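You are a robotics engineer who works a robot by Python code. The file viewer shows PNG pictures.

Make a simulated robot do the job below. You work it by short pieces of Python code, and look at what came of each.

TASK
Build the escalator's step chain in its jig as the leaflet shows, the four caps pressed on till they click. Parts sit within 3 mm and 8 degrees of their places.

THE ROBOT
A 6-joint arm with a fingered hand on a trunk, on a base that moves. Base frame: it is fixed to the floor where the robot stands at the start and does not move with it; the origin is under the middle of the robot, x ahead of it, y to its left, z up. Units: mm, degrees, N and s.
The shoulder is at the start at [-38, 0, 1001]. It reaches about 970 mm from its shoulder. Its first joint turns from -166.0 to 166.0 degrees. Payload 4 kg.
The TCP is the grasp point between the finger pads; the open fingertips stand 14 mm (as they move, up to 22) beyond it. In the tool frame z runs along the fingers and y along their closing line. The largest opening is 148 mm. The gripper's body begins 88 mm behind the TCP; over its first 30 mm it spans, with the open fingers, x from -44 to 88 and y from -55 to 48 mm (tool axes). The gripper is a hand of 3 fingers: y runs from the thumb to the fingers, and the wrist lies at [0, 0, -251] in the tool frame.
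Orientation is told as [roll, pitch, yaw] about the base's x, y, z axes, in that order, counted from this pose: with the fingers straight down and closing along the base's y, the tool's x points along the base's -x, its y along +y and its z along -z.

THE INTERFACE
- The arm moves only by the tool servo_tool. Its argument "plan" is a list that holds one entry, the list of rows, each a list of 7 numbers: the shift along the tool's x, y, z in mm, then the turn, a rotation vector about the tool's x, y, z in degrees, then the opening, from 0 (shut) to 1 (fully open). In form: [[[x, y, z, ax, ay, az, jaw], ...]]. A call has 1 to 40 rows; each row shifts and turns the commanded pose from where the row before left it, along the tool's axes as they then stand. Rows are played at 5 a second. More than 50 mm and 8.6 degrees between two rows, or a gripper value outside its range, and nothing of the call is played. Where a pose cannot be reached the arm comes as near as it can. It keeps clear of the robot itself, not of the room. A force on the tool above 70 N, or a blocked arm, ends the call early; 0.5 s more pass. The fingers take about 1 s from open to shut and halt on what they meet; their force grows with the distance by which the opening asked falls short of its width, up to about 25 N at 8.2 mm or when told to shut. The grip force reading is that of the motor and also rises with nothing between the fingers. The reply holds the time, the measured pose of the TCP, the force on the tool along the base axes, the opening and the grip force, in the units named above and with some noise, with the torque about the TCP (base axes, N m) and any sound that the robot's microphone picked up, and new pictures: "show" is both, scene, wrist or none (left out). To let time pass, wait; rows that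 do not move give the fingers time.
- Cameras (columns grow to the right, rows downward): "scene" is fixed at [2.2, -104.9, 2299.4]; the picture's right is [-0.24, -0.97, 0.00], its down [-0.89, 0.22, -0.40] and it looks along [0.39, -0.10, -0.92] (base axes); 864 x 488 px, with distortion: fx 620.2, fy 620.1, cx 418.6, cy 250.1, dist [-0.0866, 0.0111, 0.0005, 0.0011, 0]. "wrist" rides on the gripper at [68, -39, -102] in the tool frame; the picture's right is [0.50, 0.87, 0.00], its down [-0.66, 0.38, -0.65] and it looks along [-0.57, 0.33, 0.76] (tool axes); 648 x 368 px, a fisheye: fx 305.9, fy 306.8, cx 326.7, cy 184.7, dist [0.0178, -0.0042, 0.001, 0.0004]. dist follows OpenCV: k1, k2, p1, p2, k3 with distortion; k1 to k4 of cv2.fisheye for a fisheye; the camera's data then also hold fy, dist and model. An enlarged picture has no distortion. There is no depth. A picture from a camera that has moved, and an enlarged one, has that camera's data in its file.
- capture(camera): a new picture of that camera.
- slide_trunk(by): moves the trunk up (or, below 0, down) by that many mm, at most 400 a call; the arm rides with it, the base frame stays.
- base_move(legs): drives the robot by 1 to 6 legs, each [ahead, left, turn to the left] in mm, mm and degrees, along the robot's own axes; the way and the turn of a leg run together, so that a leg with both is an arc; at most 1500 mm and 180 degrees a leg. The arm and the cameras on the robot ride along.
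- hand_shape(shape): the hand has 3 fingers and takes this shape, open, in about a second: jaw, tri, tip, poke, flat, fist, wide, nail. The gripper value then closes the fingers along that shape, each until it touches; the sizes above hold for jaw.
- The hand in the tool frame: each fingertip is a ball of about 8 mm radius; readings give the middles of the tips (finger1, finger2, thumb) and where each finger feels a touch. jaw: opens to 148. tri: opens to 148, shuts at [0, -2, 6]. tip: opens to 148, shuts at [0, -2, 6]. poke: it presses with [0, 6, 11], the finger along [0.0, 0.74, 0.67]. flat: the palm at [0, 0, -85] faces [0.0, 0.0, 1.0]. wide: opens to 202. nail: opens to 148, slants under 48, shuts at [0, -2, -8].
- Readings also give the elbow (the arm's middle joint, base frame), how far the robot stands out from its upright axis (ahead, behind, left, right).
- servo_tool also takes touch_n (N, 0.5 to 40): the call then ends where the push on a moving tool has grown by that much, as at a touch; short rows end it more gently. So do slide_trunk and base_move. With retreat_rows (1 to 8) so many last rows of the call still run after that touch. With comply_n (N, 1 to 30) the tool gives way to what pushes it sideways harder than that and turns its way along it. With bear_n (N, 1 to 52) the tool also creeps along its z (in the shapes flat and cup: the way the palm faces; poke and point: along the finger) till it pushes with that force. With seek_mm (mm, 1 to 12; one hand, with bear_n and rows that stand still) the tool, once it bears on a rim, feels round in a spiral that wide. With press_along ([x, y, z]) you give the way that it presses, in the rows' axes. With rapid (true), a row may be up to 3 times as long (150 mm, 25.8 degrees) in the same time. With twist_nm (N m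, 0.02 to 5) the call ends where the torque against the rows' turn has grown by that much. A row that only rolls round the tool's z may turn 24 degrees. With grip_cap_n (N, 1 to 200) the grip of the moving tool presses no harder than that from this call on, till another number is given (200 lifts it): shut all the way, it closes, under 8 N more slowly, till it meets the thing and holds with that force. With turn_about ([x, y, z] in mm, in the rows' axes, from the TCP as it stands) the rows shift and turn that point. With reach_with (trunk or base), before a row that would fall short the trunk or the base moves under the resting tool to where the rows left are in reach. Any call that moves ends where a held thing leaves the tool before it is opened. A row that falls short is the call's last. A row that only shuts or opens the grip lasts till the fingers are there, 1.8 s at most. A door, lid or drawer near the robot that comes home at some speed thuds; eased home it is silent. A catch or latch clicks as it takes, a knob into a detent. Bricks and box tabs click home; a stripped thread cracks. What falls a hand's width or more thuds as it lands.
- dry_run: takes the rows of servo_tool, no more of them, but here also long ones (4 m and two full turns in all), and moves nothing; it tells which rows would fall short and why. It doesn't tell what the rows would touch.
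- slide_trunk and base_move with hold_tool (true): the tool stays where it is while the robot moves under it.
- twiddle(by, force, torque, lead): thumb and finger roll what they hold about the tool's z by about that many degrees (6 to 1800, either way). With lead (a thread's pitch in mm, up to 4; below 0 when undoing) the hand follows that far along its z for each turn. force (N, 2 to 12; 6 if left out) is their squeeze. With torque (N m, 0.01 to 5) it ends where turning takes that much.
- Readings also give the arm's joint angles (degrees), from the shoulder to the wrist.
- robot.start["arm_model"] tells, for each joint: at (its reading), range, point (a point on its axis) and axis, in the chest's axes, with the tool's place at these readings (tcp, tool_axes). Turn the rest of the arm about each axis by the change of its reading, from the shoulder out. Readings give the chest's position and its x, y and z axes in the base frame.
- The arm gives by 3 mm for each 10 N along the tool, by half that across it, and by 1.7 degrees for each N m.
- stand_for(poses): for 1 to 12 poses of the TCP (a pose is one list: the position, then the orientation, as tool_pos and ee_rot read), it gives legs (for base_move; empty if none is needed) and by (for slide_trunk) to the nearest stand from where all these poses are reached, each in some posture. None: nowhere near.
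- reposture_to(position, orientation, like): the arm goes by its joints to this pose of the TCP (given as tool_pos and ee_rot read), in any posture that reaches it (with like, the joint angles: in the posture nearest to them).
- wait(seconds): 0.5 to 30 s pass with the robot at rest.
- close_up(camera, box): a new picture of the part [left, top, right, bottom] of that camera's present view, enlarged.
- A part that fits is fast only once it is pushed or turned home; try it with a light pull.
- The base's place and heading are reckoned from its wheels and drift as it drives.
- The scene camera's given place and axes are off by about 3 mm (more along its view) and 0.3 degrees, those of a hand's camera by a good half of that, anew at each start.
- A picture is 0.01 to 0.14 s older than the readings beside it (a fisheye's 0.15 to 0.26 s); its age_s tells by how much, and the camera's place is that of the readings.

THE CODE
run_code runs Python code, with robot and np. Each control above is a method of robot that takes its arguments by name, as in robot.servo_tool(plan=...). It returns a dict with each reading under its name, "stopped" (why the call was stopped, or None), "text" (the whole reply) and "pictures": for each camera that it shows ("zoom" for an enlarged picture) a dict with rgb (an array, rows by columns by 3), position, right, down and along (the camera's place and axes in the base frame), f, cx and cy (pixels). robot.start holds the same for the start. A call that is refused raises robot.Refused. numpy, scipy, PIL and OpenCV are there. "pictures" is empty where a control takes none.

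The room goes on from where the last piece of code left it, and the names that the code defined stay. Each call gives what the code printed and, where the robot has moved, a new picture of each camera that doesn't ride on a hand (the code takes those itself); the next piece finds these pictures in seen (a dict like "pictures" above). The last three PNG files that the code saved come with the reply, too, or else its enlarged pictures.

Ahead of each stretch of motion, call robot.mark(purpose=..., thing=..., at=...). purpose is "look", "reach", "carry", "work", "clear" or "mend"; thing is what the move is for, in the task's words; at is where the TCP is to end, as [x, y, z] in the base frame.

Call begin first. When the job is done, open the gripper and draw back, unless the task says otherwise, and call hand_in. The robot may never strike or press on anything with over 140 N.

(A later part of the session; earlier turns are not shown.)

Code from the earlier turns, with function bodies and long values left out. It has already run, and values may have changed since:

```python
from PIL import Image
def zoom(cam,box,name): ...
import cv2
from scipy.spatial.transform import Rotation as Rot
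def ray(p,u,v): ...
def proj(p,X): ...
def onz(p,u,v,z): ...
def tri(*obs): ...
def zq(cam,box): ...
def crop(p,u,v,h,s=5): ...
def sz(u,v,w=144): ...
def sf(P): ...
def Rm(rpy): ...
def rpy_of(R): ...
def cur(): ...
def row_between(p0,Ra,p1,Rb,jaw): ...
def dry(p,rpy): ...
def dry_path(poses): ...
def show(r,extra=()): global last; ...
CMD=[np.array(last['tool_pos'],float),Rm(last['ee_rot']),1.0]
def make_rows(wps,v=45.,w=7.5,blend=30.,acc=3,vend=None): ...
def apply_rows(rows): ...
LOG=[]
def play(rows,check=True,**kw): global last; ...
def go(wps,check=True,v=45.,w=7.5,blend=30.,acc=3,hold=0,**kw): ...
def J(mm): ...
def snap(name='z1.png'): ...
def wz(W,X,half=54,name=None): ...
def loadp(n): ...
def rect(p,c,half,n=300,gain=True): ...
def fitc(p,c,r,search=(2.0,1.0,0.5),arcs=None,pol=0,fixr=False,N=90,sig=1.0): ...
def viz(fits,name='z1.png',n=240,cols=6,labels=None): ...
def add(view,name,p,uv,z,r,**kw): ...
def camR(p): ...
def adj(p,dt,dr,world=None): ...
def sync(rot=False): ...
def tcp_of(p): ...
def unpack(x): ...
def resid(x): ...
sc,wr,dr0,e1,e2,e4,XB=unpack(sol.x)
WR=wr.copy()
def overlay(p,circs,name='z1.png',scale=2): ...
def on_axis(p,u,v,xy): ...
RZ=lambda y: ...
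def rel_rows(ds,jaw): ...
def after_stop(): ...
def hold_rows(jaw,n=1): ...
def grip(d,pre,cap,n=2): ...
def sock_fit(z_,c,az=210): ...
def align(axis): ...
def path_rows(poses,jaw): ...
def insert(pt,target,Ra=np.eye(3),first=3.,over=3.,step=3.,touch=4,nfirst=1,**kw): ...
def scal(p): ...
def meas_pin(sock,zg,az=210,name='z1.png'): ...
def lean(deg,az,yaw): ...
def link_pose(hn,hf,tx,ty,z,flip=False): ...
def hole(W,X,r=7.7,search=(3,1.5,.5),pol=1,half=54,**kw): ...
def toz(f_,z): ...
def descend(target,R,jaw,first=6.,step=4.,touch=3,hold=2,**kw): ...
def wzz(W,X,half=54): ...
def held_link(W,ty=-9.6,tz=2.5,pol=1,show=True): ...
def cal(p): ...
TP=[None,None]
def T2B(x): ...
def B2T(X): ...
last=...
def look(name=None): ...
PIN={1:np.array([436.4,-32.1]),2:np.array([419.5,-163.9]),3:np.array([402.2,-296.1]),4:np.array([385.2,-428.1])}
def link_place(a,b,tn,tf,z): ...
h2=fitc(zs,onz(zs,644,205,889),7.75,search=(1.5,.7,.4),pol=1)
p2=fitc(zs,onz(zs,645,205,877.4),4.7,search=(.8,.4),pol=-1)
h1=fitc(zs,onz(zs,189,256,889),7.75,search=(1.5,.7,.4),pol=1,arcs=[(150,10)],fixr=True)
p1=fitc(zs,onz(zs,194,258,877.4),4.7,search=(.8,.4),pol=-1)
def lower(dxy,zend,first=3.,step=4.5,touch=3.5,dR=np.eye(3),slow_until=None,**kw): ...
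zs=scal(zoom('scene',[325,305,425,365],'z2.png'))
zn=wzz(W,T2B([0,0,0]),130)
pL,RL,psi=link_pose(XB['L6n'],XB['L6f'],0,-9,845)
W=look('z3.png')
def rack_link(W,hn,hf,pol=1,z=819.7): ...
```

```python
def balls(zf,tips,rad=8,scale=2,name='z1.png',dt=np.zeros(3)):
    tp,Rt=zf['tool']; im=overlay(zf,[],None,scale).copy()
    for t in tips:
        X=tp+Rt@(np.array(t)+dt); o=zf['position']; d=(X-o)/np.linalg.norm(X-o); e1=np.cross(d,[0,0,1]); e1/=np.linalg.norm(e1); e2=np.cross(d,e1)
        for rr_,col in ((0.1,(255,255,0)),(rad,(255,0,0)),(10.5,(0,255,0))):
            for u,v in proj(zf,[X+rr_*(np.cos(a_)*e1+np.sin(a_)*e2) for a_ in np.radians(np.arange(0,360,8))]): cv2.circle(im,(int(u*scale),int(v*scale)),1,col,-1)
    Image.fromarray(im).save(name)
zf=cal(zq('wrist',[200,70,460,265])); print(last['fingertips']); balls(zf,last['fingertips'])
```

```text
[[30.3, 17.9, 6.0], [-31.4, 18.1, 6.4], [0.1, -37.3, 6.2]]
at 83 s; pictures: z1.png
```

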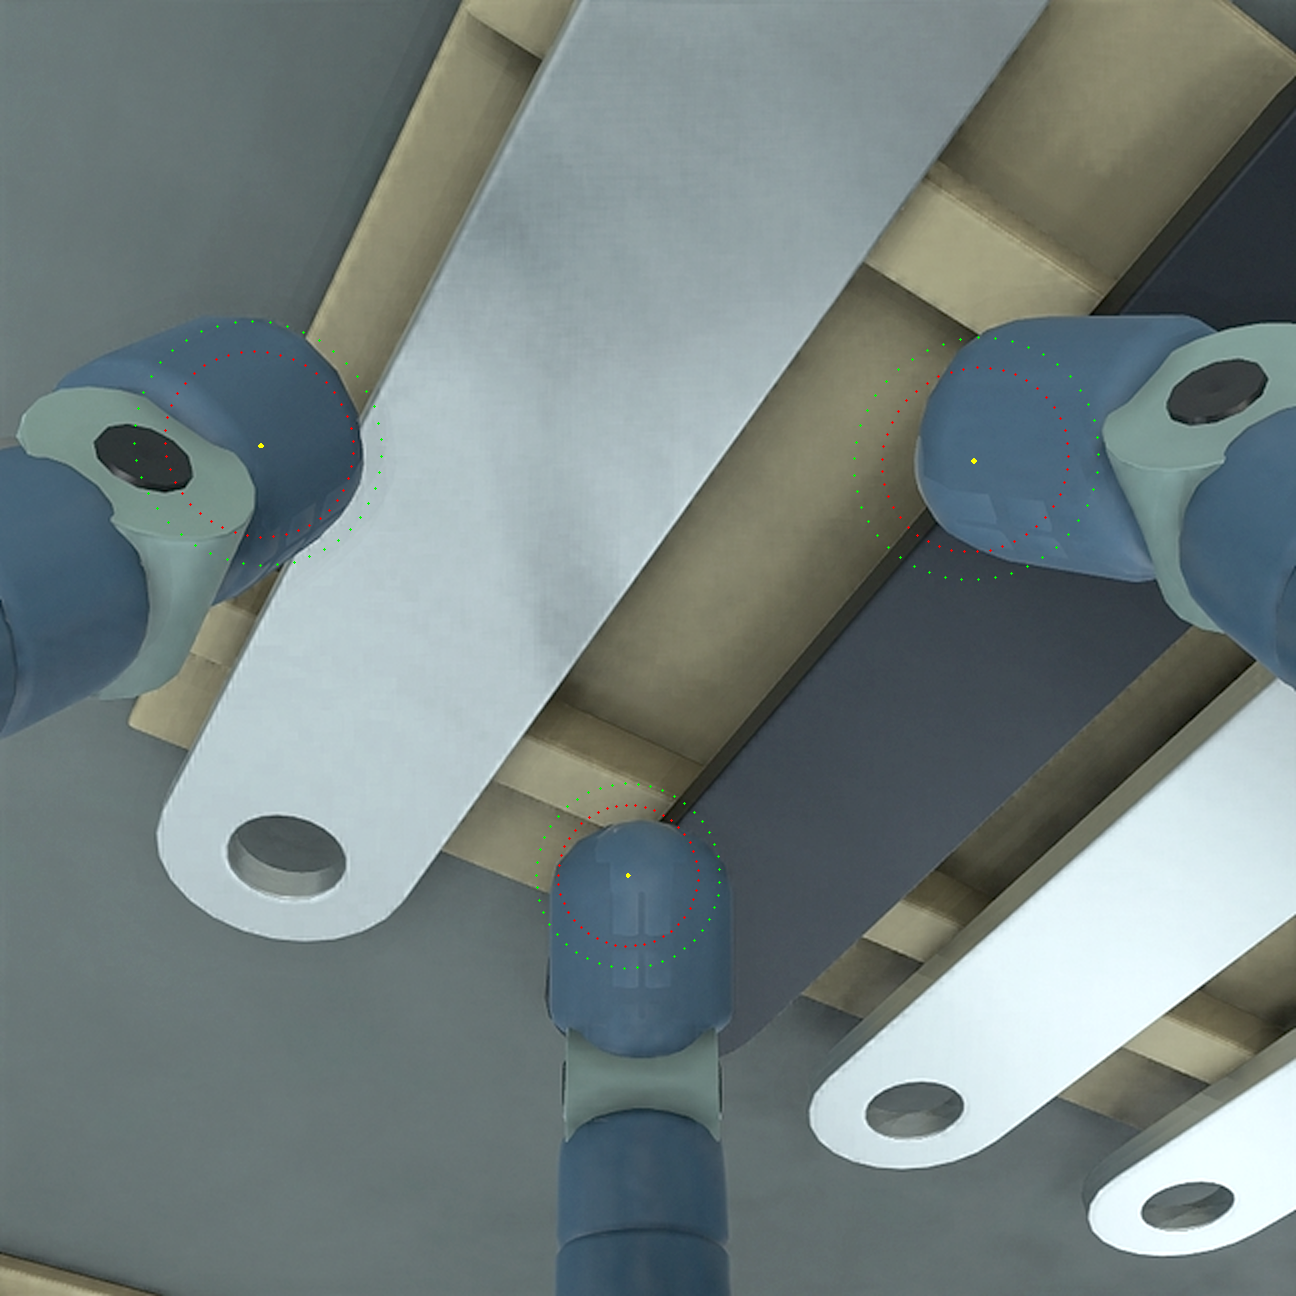

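```python
WR[:3]+=[-1.7,0.23,0.2]
for k in PIN: PIN[k]=PIN[k]+[1.1,-1.3]
for k in XB: XB[k]=XB[k]+[1.1,-1.3,0]
W=look(); fn,ff=rack_link(W,XB['L6n'],XB['L6f']-[0,2.5,0])
def take_link(hn,hf,ty=-9,flip=False,op=58,z1=826.5,z2=821.8):
    pL,RL,psi=link_pose(hn,hf,0,ty,z1,flip); dR=RL@TP[1].T; dR=Rot.from_rotvec([0,0,Rot.from_matrix(dR).as_rotvec()[2]]).as_matrix(); Rn=dR@CMD[1]
    drop=CMD[0][2]-z1; poses=[(pL+[0,0,drop-4],Rn)]+[(pL+[0,0,(drop-4)*(1-(i+1)/3)],Rn) for i in range(3)]
    rows=path_rows(poses,J(op))+hold_rows(J(44),1)+[[0,0,(z1-z2)/2,0,0,0,J(44)]]*2+hold_rows(J(44),1)
    r=play(rows,touch_n=8,grip_cap_n=2.5); print(r['fingertips'],r.get('touch'))
    if r['stopped']: after_stop()
    return r
r=take_link(fn['c'],ff['c'])
W=look('z3.png')
```

```text
tool [ 555.68 -630.53  845.15] [-0.14  0.05 -5.42] cmd off [0. 0. 0.] [-0.13  0.06 -0.11]
hole [ 490.44 -636.75  819.7 ] [ 64.33 -12.3   25.53] 15.5 0.99
hole [ 623.58 -651.48  819.7 ] [-69.6  -14.38  25.43] 15.67 0.92
pitch 133.9509667890824
t 85.8 stop=None pos [556.5, -636.3, 822.2] rot [-0.2, 0.0, -6.5] err [-1.5  -1.13  0.4 ] [-0.2   0.02 -0.29] F [1.0, -1.0, 2.6] gap 45.8 grip 2.6 
[[24.3, 14.8, 4.8], [-25.3, 16.4, 5.2], [0.1, -32.1, 5.5]] [[24.3, 8.8, 5.7], [-25.4, 9.1, 5.3], [-0.2, -24.8, 6.6]]
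tool [ 557.93 -635.28  823.57] [-0.13  0.03 -6.36] cmd off [-0.07 -0.1   1.77] [-0.13  0.04 -0.15]
at 86 s; pictures: scene, z2.png, z3.png
```

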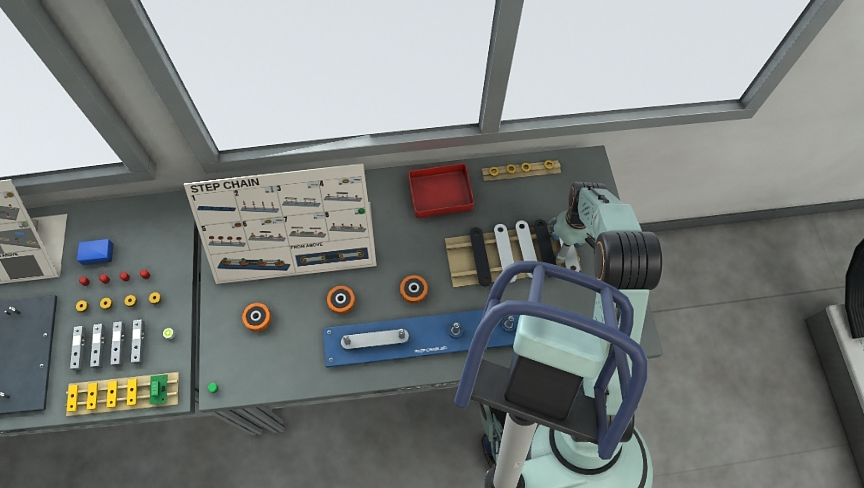

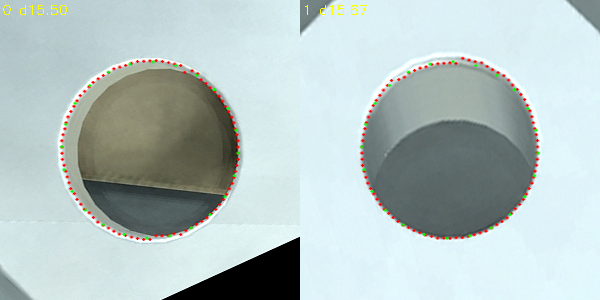

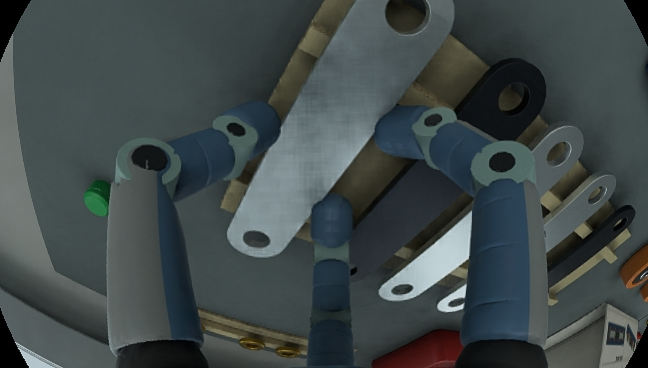

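```python
def carry_link(a,b,thing,zseat,pol=1,zh=890):
    r=play(hold_rows(0,3),grip_cap_n=8); print(r['fingertips'],r.get('touch'))
    W=look(); tz=B2T([*TP[0][:2],819.7])[2]; fn,ff=held_link(W,-9,tz,pol,False)
    tn,tf=B2T(fn['c']),B2T(ff['c']); tf=tn+(tf-tn)*133.2/np.linalg.norm(tf-tn)
    pH,RH,psi=link_place(a,b,tn,tf,zh); print(pH,psi)
    robot.mark(purpose='carry',thing=thing,at=[*pH[:2],zseat])
    r=go([([*CMD[0][:2],zh+13],CMD[1],0),([*pH[:2],zh+15],RH,0),(pH,RH,0)],hold=2,v=38,w=7,blend=28)
    print(r['fingertips'],r.get('touch'),r.get('mean force'))
    return tn,tf
def meas_link(a,b,tn,tf,pol=1):
    W=look('z3.png')
    zn=wzz(W,T2B(tn),70); zf=wzz(W,T2B(tf),54)
    fn=fitc(zn,T2B(tn),7.8,search=(2.5,1.2,.6,.4),pol=pol); ff=fitc(zf,T2B(tf),7.8,search=(3,1.5,.7,.4),pol=pol)
    for f_ in (fn,ff): print(f_['c'],B2T(f_['c']),round(2*f_['r'],2),round(f_['inl'],2))
    print('pitch',np.linalg.norm(fn['c']-ff['c']))
    im1=rect(zn,[*fn['c'][:2],877.4],12,480).copy()
    for k in range(-10,11,2):
        cv2.line(im1,(240+k*20,236),(240+k*20,244),(255,255,0),1); cv2.line(im1,(236,240+k*20),(244,240+k*20),(255,255,0),1)
    viz([fn,ff],'z2.png',n=240,cols=1); im=np.array(Image.open('z2.png')); Image.fromarray(np.hstack([im1,im])).save('z2.png')
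    return W,zn,zf,fn,ff
tn,tf=carry_link(3,4,'light link',830)
W,zn,zf,fn,ff=meas_link(3,4,tn,tf)
```

```text
t 86.8 stop=None pos [556.4, -636.2, 821.8] rot [-0.2, 0.0, -6.5] err [-1.53 -0.92 -1.77] [-0.2   0.02 -0.29] F [0.0, 0.5, 1.1] gap 42.4 grip 8.2 
[[19.5, 14.5, 4.7], [-20.0, 15.0, 3.6], [-0.2, -31.2, 6.0]] [[19.4, 9.1, 4.5], [-20.1, 9.3, 3.9], [0.0, -24.8, 6.5]]
tool [ 557.9  -635.16  823.23] [-0.18  0.03 -6.35] cmd off [-0.03  0.12 -0.34] [-0.17  0.05 -0.15]
hole [ 490.77 -636.17  819.77] [66.61 -8.43  3.53] d 15.71 inl 0.98
hole [ 625.41 -650.78  819.69] [-68.82  -8.05   3.53] d 15.83 inl 0.89
pitch 135.43
[ 402.97 -364.48  890.  ] -97.49874910579899
t 90.6 stop=stopped in row 17: the held thing left the tool; the commanded pose is now the measured one pos [417.0, -391.1, 904.9] rot [0.0, -0.3, -88.6] err [ 14.03 -26.62  14.9 ] [-0.3   0.02  8.9 ] F [1.1, -0.1, 0.7] gap 26.5 grip 8.1 
[[9.9, 5.6, 2.6], [-10.9, 6.0, 2.1], [0.5, -14.6, 3.3]] None None
tool [ 417.2  -391.55  902.99] [  0.02  -0.31 -88.42] cmd off [ 14.23 -27.07  12.99] [-0.31 -0.    9.07]
[ 407.   -325.04  899.09] [66.78 -8.36  3.53] 15.85 0.64
[ 409.94 -461.01  899.81] [-69.21  -9.17   3.55] 15.1 0.66
pitch 136.00561179592728
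at 91 s; pictures: scene, z3.png, z2.png
```

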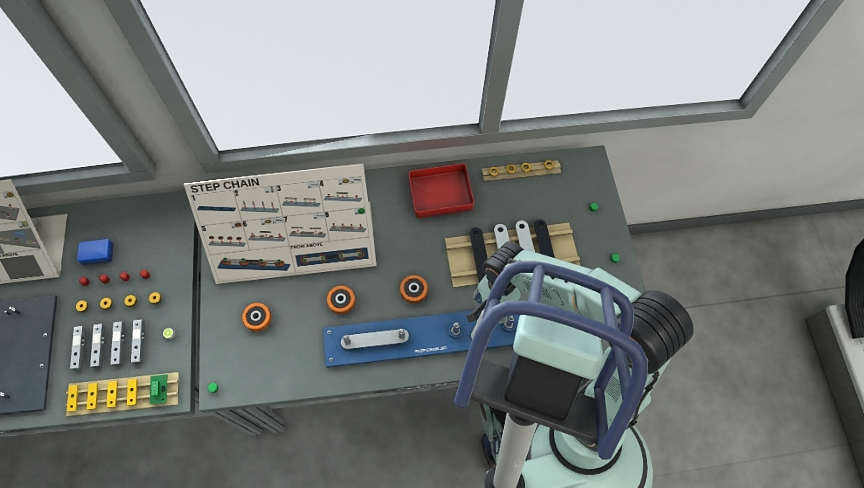

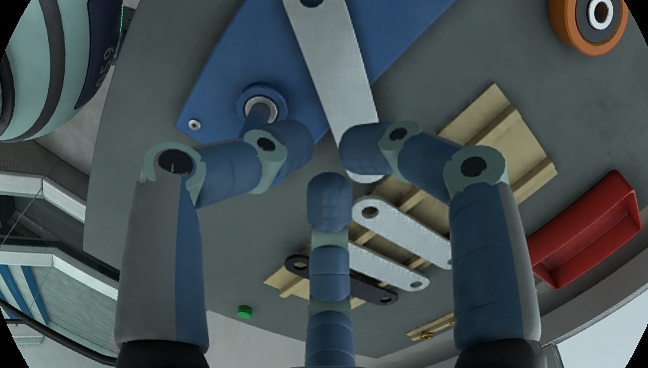

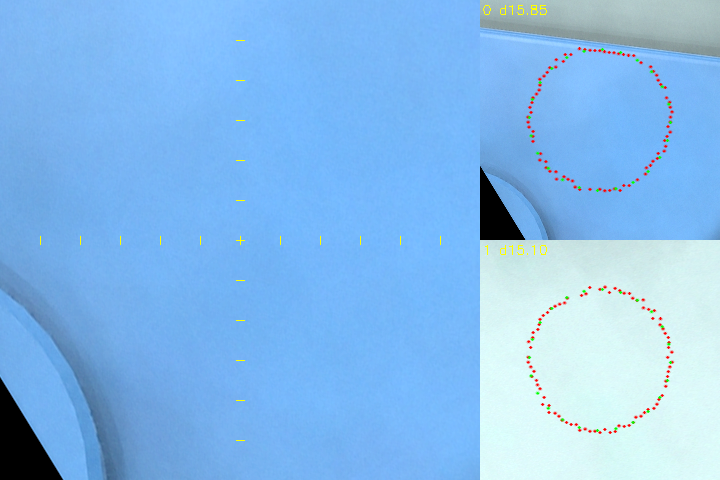

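```python
print(LOG[-1][1]['text'])
r=robot.wait(seconds=0.5); show(r,['fingertips','sound'])
CMD[1]=TP[1].copy()
W=look('z3.png'); CMD[1]=TP[1].copy()
z_=cal(zoom('wrist',[200,0,460,260],'z1.png'))
Image.fromarray(rect(z_,[450,-420,819],130,1040)).save('z2.png')
```

```text
time: 90.6
tool_pos: [417.0, -391.1, 904.9]
ee_rot: [0.0, -0.3, -88.6]
force: [1.1, -0.1, 0.7]
wrist_torque: [0.0, -0.01, -0.03]
finger_gap: 26.5
grasp_force: 8.1
shape: jaw
fingertips: [[9.9, 5.6, 2.6], [-10.9, 6.0, 2.1], [0.5, -14.6, 3.3]]
joint angles: [-25.0, -6.9, 0.0, 131.5, -7.1, 45.5, 27.9]
elbow: [180.4, -517.5, 1371.2]
joints allow a turn about the tool's z of: [140.0, -200.0]
trunk travel left (down, up): [-150.0, 167.0]
robot x, y, heading: [144.6, -517.6, -0.3]
stands out: [329.0, 316.0, 358.0, 260.0]
chest position: [80.1, -514.2, 1006.4]
chest axes: [[0.9806, -0.0051, -0.196], [0.0052, 1.0, 0.0], [0.196, -0.001, 0.9806]]
stopped in row 17: the held thing left the tool; the commanded pose is now the measured one
t 91.9 stopped None pos [416.9, -391.0, 904.9] rot [0.0, -0.3, -88.6] F [0.4, -0.1, -0.9] gap 0.0 grip 8.5
fingertips [[5.9, 3.8, 6.2], [-6.4, 4.6, 5.6], [-0.5, -6.4, 5.2]]
sound None
tool [ 417.31 -391.72  902.97] [  0.01  -0.31 -88.4 ] cmd off [ 0.11 -0.18 -0.01] [0.   0.01 0.02]
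at 92 s; pictures: scene, z3.png, z1.png, z2.png
```

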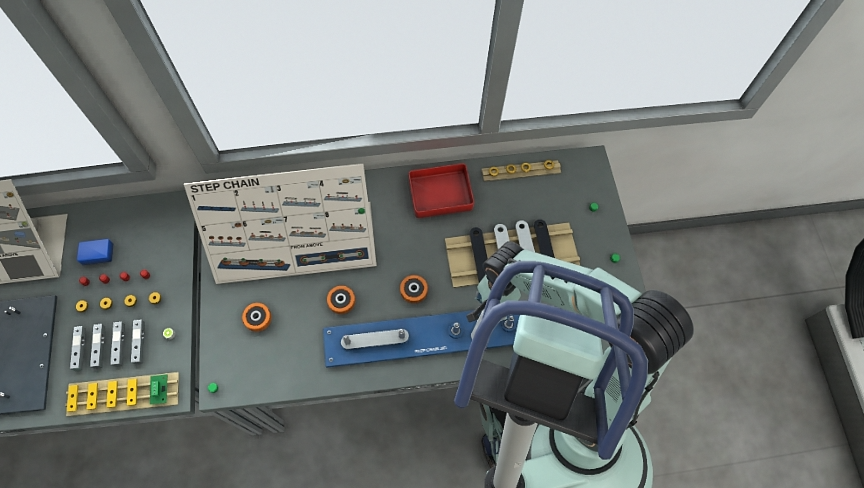

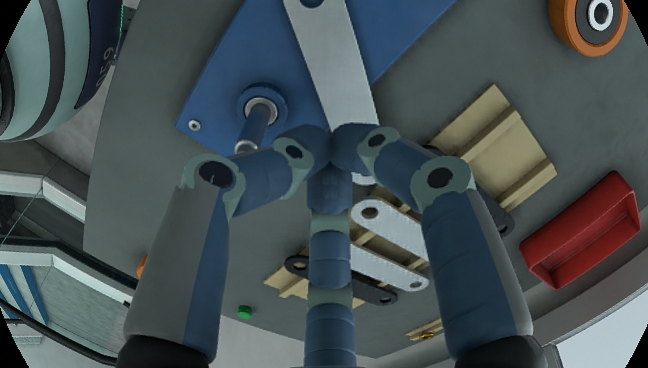

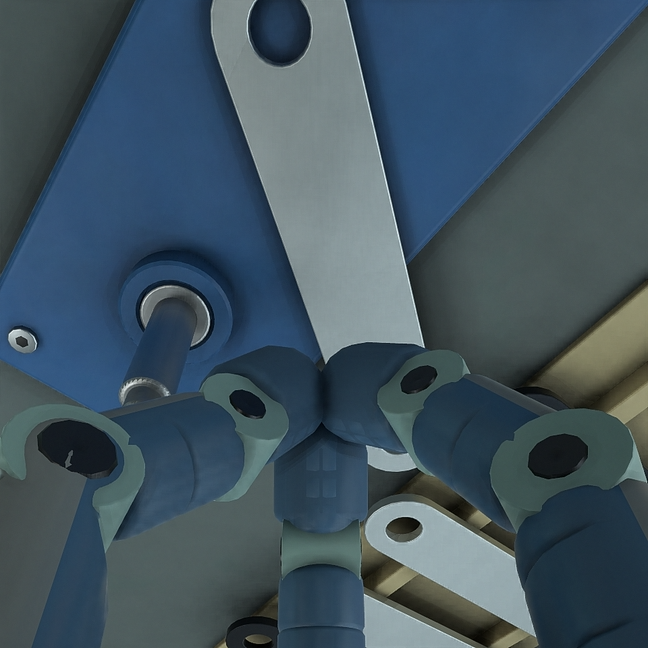

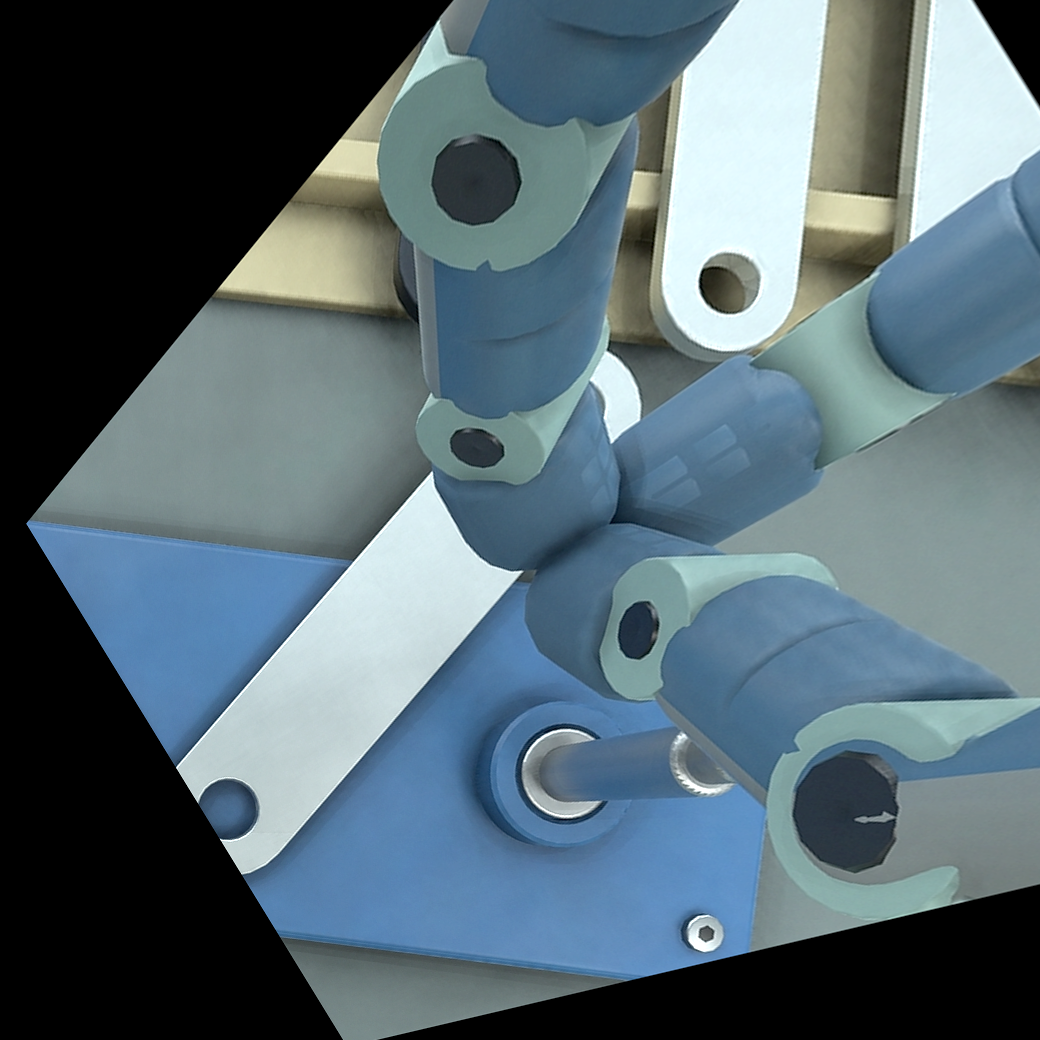

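```python
robot.mark(purpose='mend',thing='light link',at=[422,-398,825])
r=robot.hand_shape(shape='nail'); show(r,['fingertips']); CMD[2]=1.0
W=look('z3.png')
z_=cal(zq('wrist',[200,0,460,260])); Image.fromarray(rect(z_,[450,-420,818.8],130,1040)).save('z1.png'); ZFALL=z_
r=play(hold_rows(J(48),1)+hold_rows(J(48),2)); print(r['fingertips'])
W=look(); zf=cal(zq('wrist',[200,70,460,265])); balls(zf,last['fingertips'],name='z2.png')
```

```text
t 92.8 stopped None pos [416.9, -391.1, 904.9] rot [0.0, -0.3, -88.6] F [-0.1, 0.4, -0.4] gap 138.5 grip 0.1
fingertips [[68.0, 39.1, 6.5], [-67.9, 38.2, 7.8], [-0.8, -77.1, 8.0]]
tool [ 417.31 -391.72  902.97] [  0.01  -0.31 -88.4 ] cmd off [0. 0. 0.] [-0.  0. -0.]
t 95.8 stop=None pos [416.9, -391.1, 904.9] rot [0.0, -0.3, -88.6] err [-0.41  0.62  1.93] [ 0.01  0.01 -0.2 ] F [-0.7, 0.4, -1.0] gap 48.5 grip 0.0 
[[27.3, 15.7, -8.0], [-27.3, 16.3, -8.6], [-0.5, -32.4, -7.8]]
tool [ 417.31 -391.72  902.97] [  0.01  -0.31 -88.4 ] cmd off [0. 0. 0.] [-0.  0. -0.]
at 96 s; pictures: scene, z3.png, z1.png, z2.png
```

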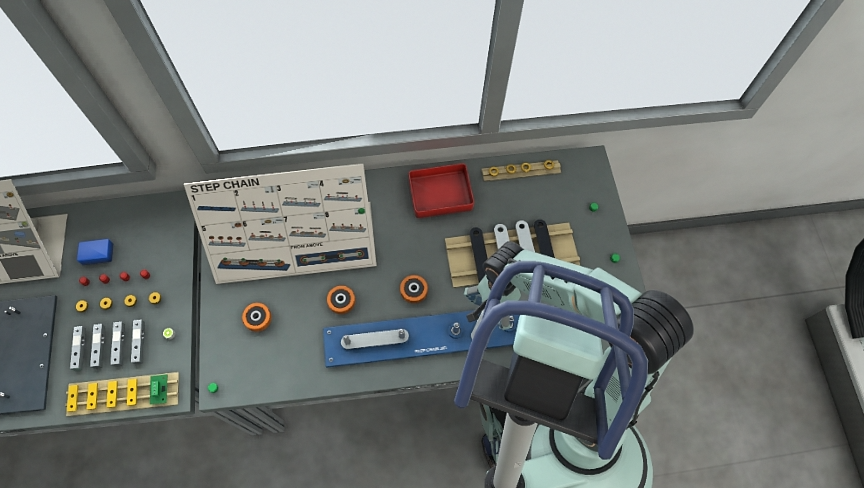

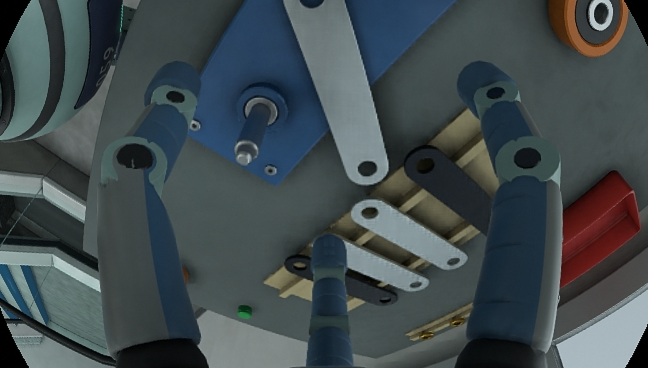

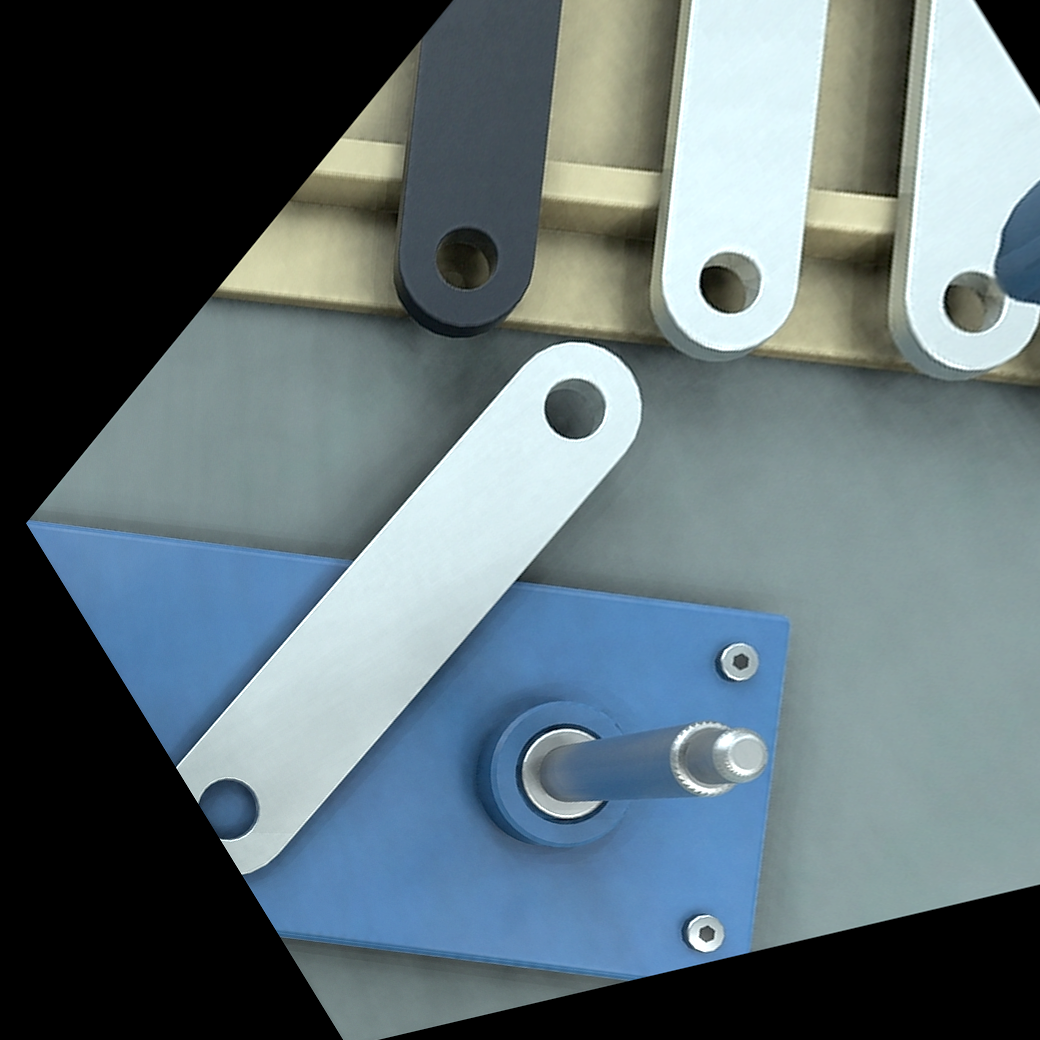

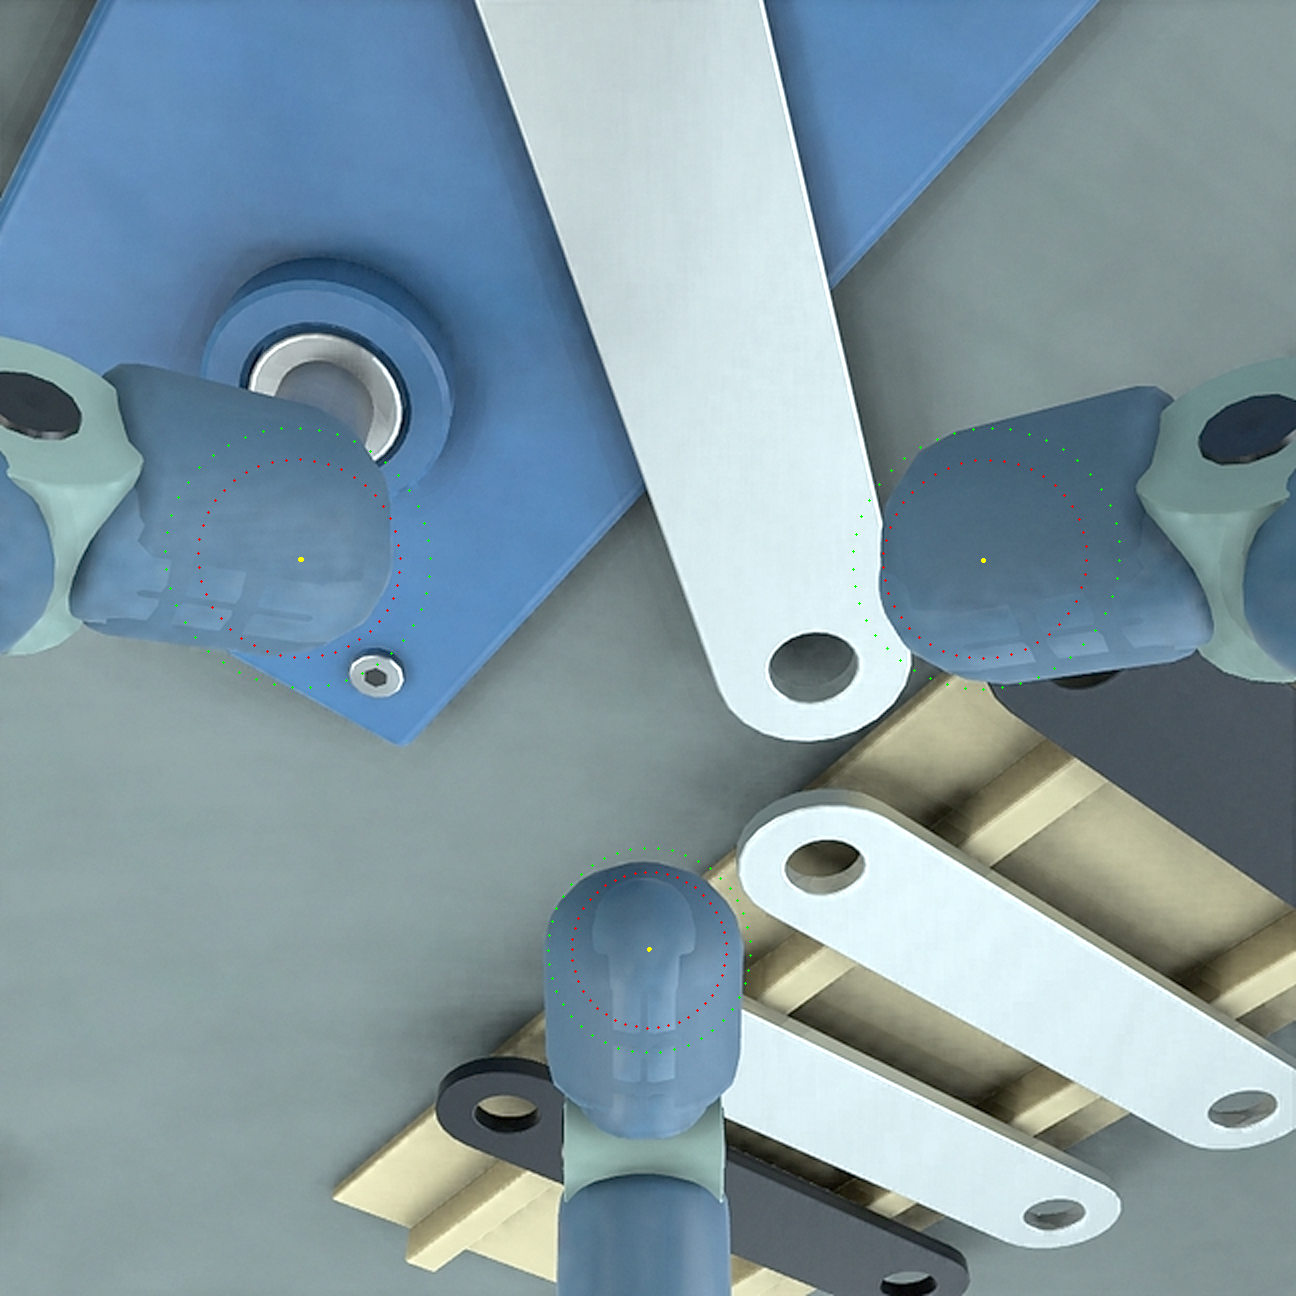

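```python
hn=np.array([377.6,-347.25,818.8]); hf=np.array([477.6,-433.9,818.8])
pL,RL,psi=link_pose(hn,hf,0,-9,835,flip=True); print(pL,psi)
r=go([([*pL[:2],895],RZ(-160),J(56)),([*pL[:2],888],RL,J(56)),(pL,RL,J(56))],hold=2,w=8.2,blend=10)
print(r['fingertips'],r['joint angles'])
W=look('z3.png'); fn,ff=rack_link(W,hf,hn,z=818.8)
zf=cal(zq('wrist',[170,60,490,275])); balls(zf,last['fingertips'],name='z1.png')
```

```text
[ 421.71 -397.38  835.  ] -220.90892949167124
t 100.3 stop=None pos [421.8, -395.4, 836.4] rot [0.3, 0.1, 138.8] err [0.09 1.98 1.4 ] [-0.29  0.12 -0.29] F [0.7, 0.1, 0.5] gap 54.8 grip 0.1 
[[30.8, 19.2, -4.6], [-31.1, 18.0, -4.5], [0.3, -35.9, -4.1]] [-22.8, 2.1, 0.0, 135.1, -8.4, 32.9, 160.4]
tool [ 421.76 -395.04  835.57] [  0.21   0.07 138.84] cmd off [0.05 2.33 0.57] [-0.2   0.09 -0.25]
hole [ 479.29 -433.36  818.8 ] [68.52 -9.07 16.82] 15.56 0.98
hole [ 378.84 -346.24  818.8 ] [-64.44  -8.56  16.66] 15.23 0.84
pitch 132.9663978589152
at 100 s; pictures: scene, z3.png, z2.png, z1.png
```

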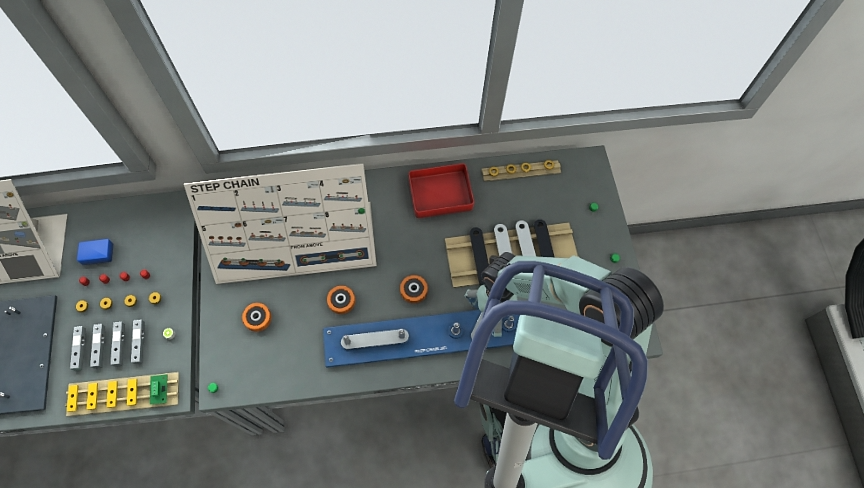

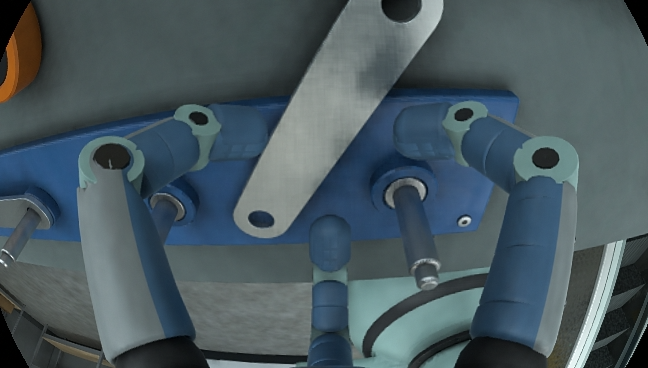

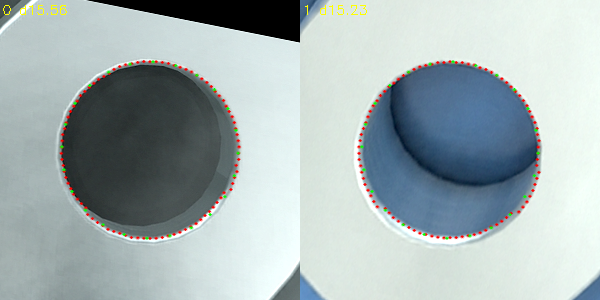

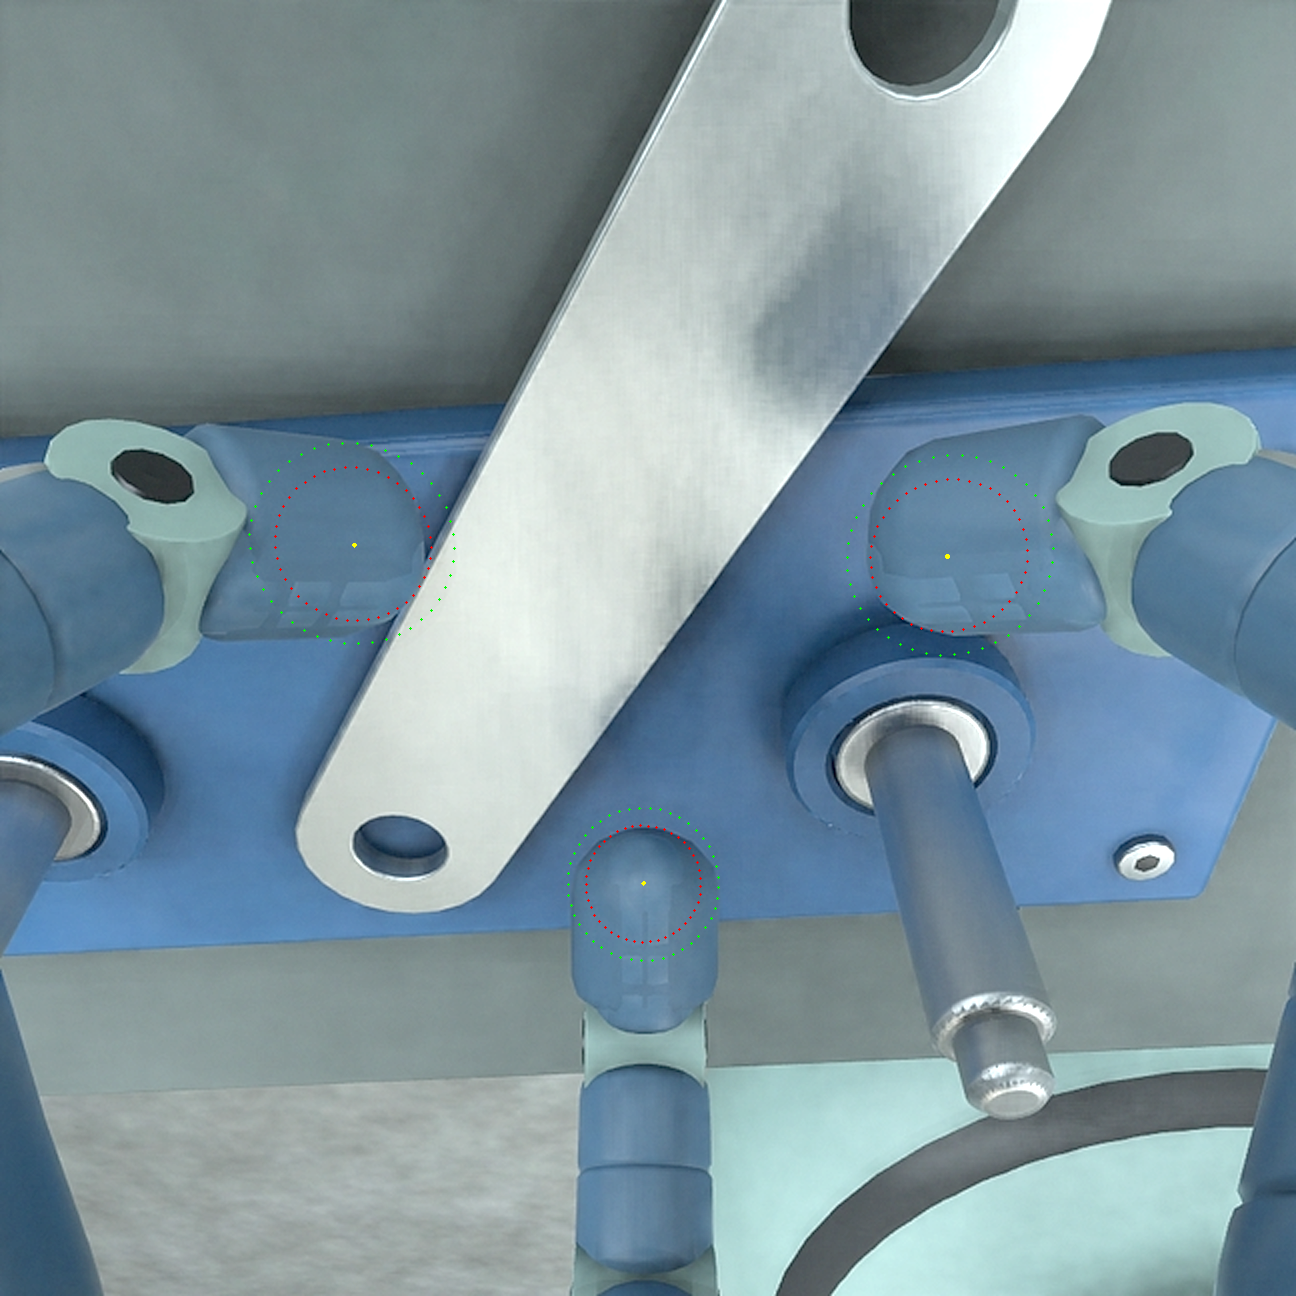

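```python
d=TP[1]@np.array([2.0,0,0]); 
r=play(rel_rows([d+[0,0,-4],[0,0,-4],[0,0,-4],[0,0,-2],[0,0,-2],[0,0,-2],[0,0,-2],[0,0,-1.5],[0,0,-1.5]],J(56)),touch_n=3)
if r['stopped']: after_stop()
print(r['fingertips'],r.get('touch'))
```

```text
t 102.5 stop=stopped in row 8: the force on the tool changed by as much as was asked; the commanded pose now lies on the row's line, as far along as the tool got pos [423.5, -398.1, 817.9] rot [0.2, 0.1, 138.8] err [ 0.23 -1.74  5.32] [-0.22  0.06 -0.29] F [-0.7, -0.5, 1.9] gap 55.2 grip 0.0 
[[30.8, 19.2, -4.6], [-31.1, 18.0, -4.5], [0.3, -35.9, -4.1]] [None, None, [-2.8, -33.6, 4.6]]
at 102 s; pictures: scene
```

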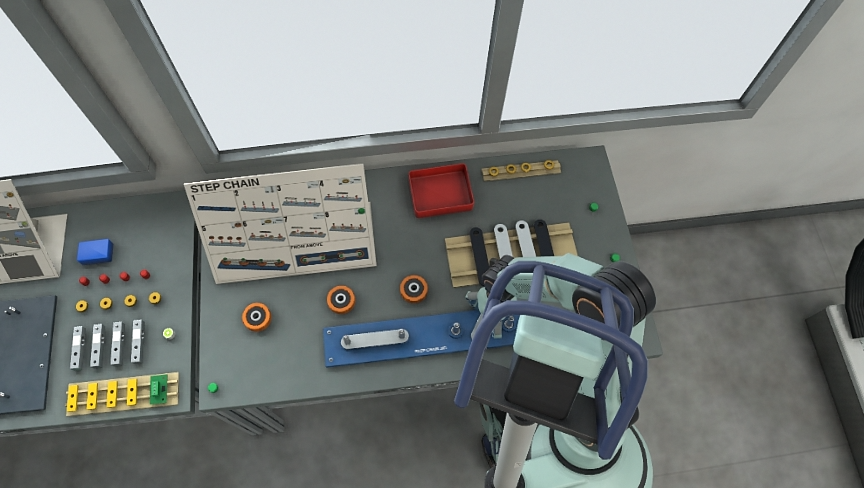

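```python
r=play(hold_rows(0,4),check=False,grip_cap_n=5,bear_n=3); print(r['text'])
W=look('z3.png'); zf=cal(zq('wrist',[170,60,490,275])); balls(zf,last['fingertips'],name='z1.png')
```

```text
t 106.0 stop=None pos [423.3, -398.4, 817.8] rot [0.3, 0.1, 138.8] err [ 0.03 -2.04 -0.1 ] [-0.29  0.12 -0.29] F [-0.6, -0.9, 2.7] gap 0.0 grip 5.3 
time: 106.0
tool_pos: [423.3, -398.4, 817.8]
ee_rot: [0.3, 0.1, 138.8]
force: [-0.6, -0.9, 2.7]
mean force: [-0.24, -0.99, 4.95]
wrist_torque: [-0.02, -0.02, 0.01]
finger_gap: 0.0
grasp_force: 5.3
shape: nail
fingertips: [[8.0, 2.8, -7.5], [-6.0, 2.3, -6.6], [0.1, -7.3, -7.1]]
joint angles: [-22.1, 4.6, 0.0, 135.9, -9.0, 29.5, 160.5]
elbow: [246.2, -490.1, 1352.2]
joints allow a turn about the tool's z of: [10.0, -330.0]
trunk travel left (down, up): [-150.0, 167.0]
robot x, y, heading: [144.5, -517.5, -0.3]
stands out: [383.0, 316.0, 358.0, 260.0]
chest position: [80.0, -514.3, 1006.4]
chest axes: [[0.9806, -0.0051, -0.196], [0.0052, 1.0, 0.0001], [0.196, -0.0011, 0.9806]]
tool [ 422.04 -397.7   816.8 ] [  0.23   0.14 138.8 ] cmd off [-1.23 -1.35 -1.1 ] [-0.27  0.05 -0.29]
at 106 s; pictures: scene, z3.png, z1.png
```

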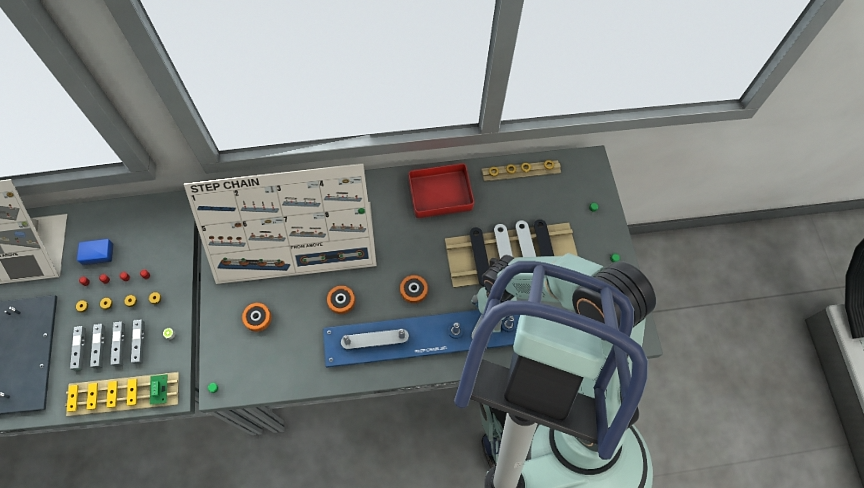

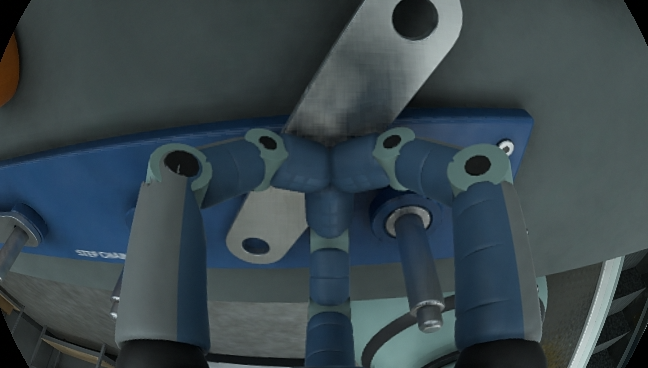

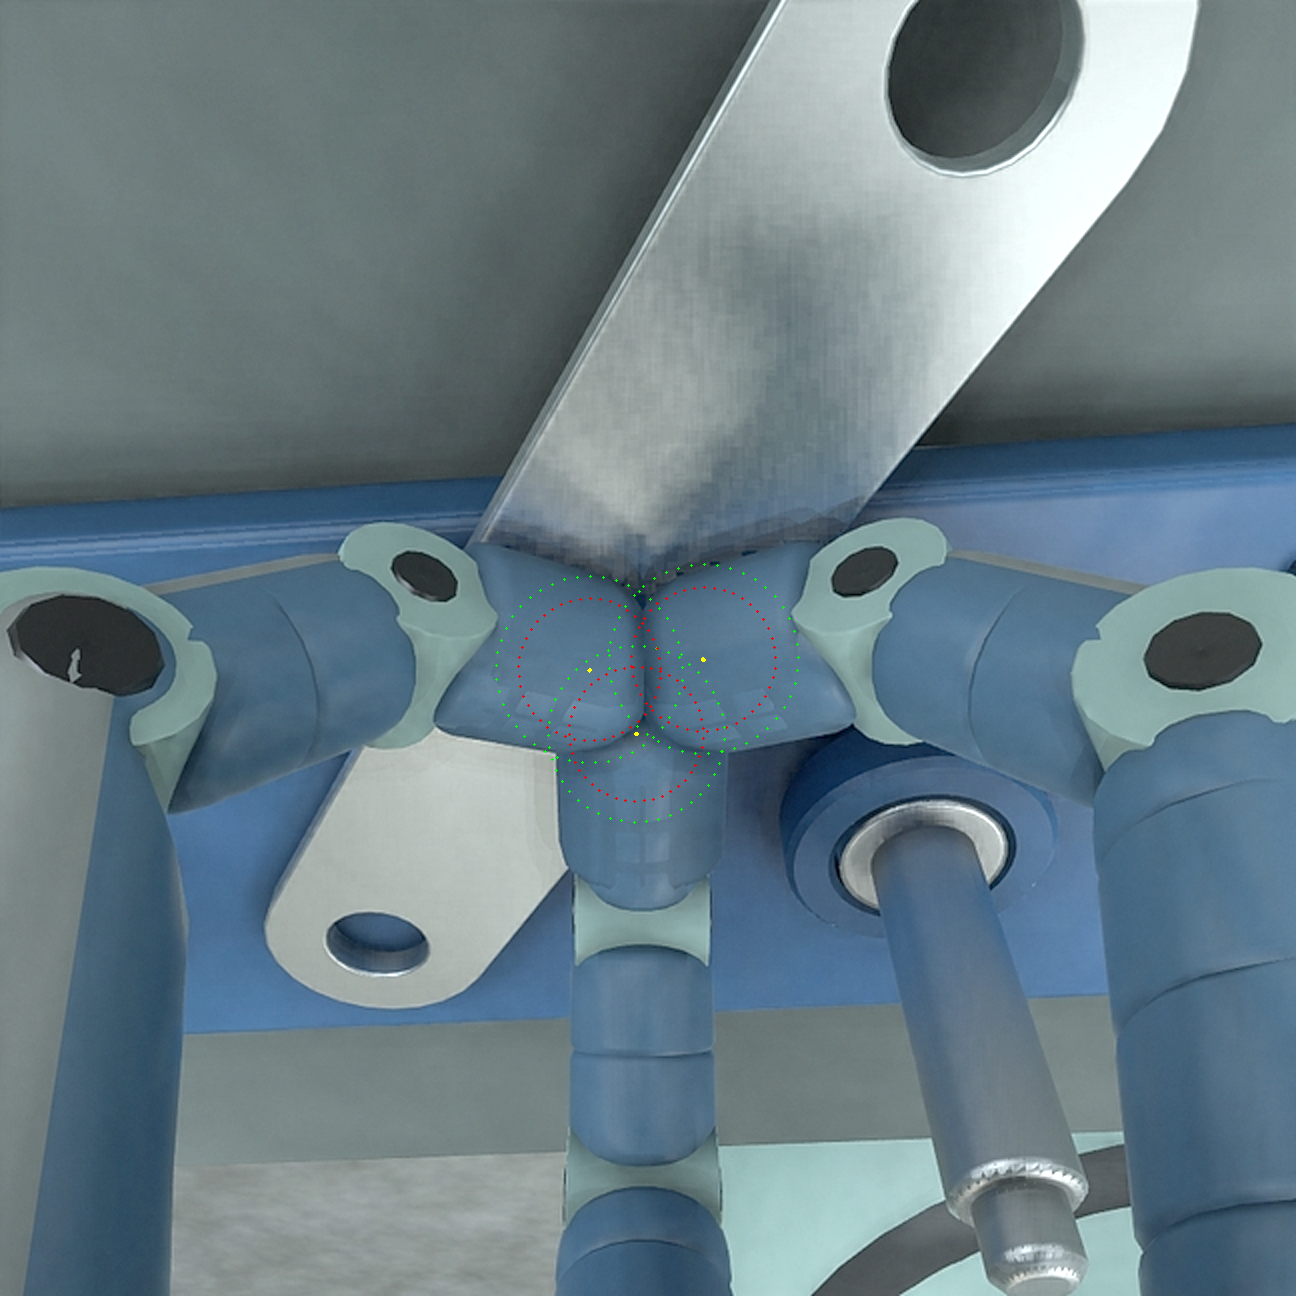

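```python
fn,ff=rack_link(W,[479.3,-433.4],[378.8,-346.2],z=818.7)
zf=cal(zq('wrist',[60,0,600,260]))
im=rect(zf,[440,-400,813.8],100,1000).copy()
Image.fromarray(im).save('z1.png')
im=rect(ZFALL,[460,-410,813.8],70,840); im2=rect(ZFALL,[460,-410,805.8],70,840); Image.fromarray(np.hstack([im,im2])).save('z3.png')
```

```text
hole [ 477.12 -436.2   818.7 ] [66.8  -7.3  -1.76] 15.47 0.93
hole [ 378.34 -348.17  818.7 ] [-65.5   -8.48  -2.09] 15.14 0.86
pitch 132.3073909144327
at 106 s; pictures: z2.png, z1.png, z3.png
```

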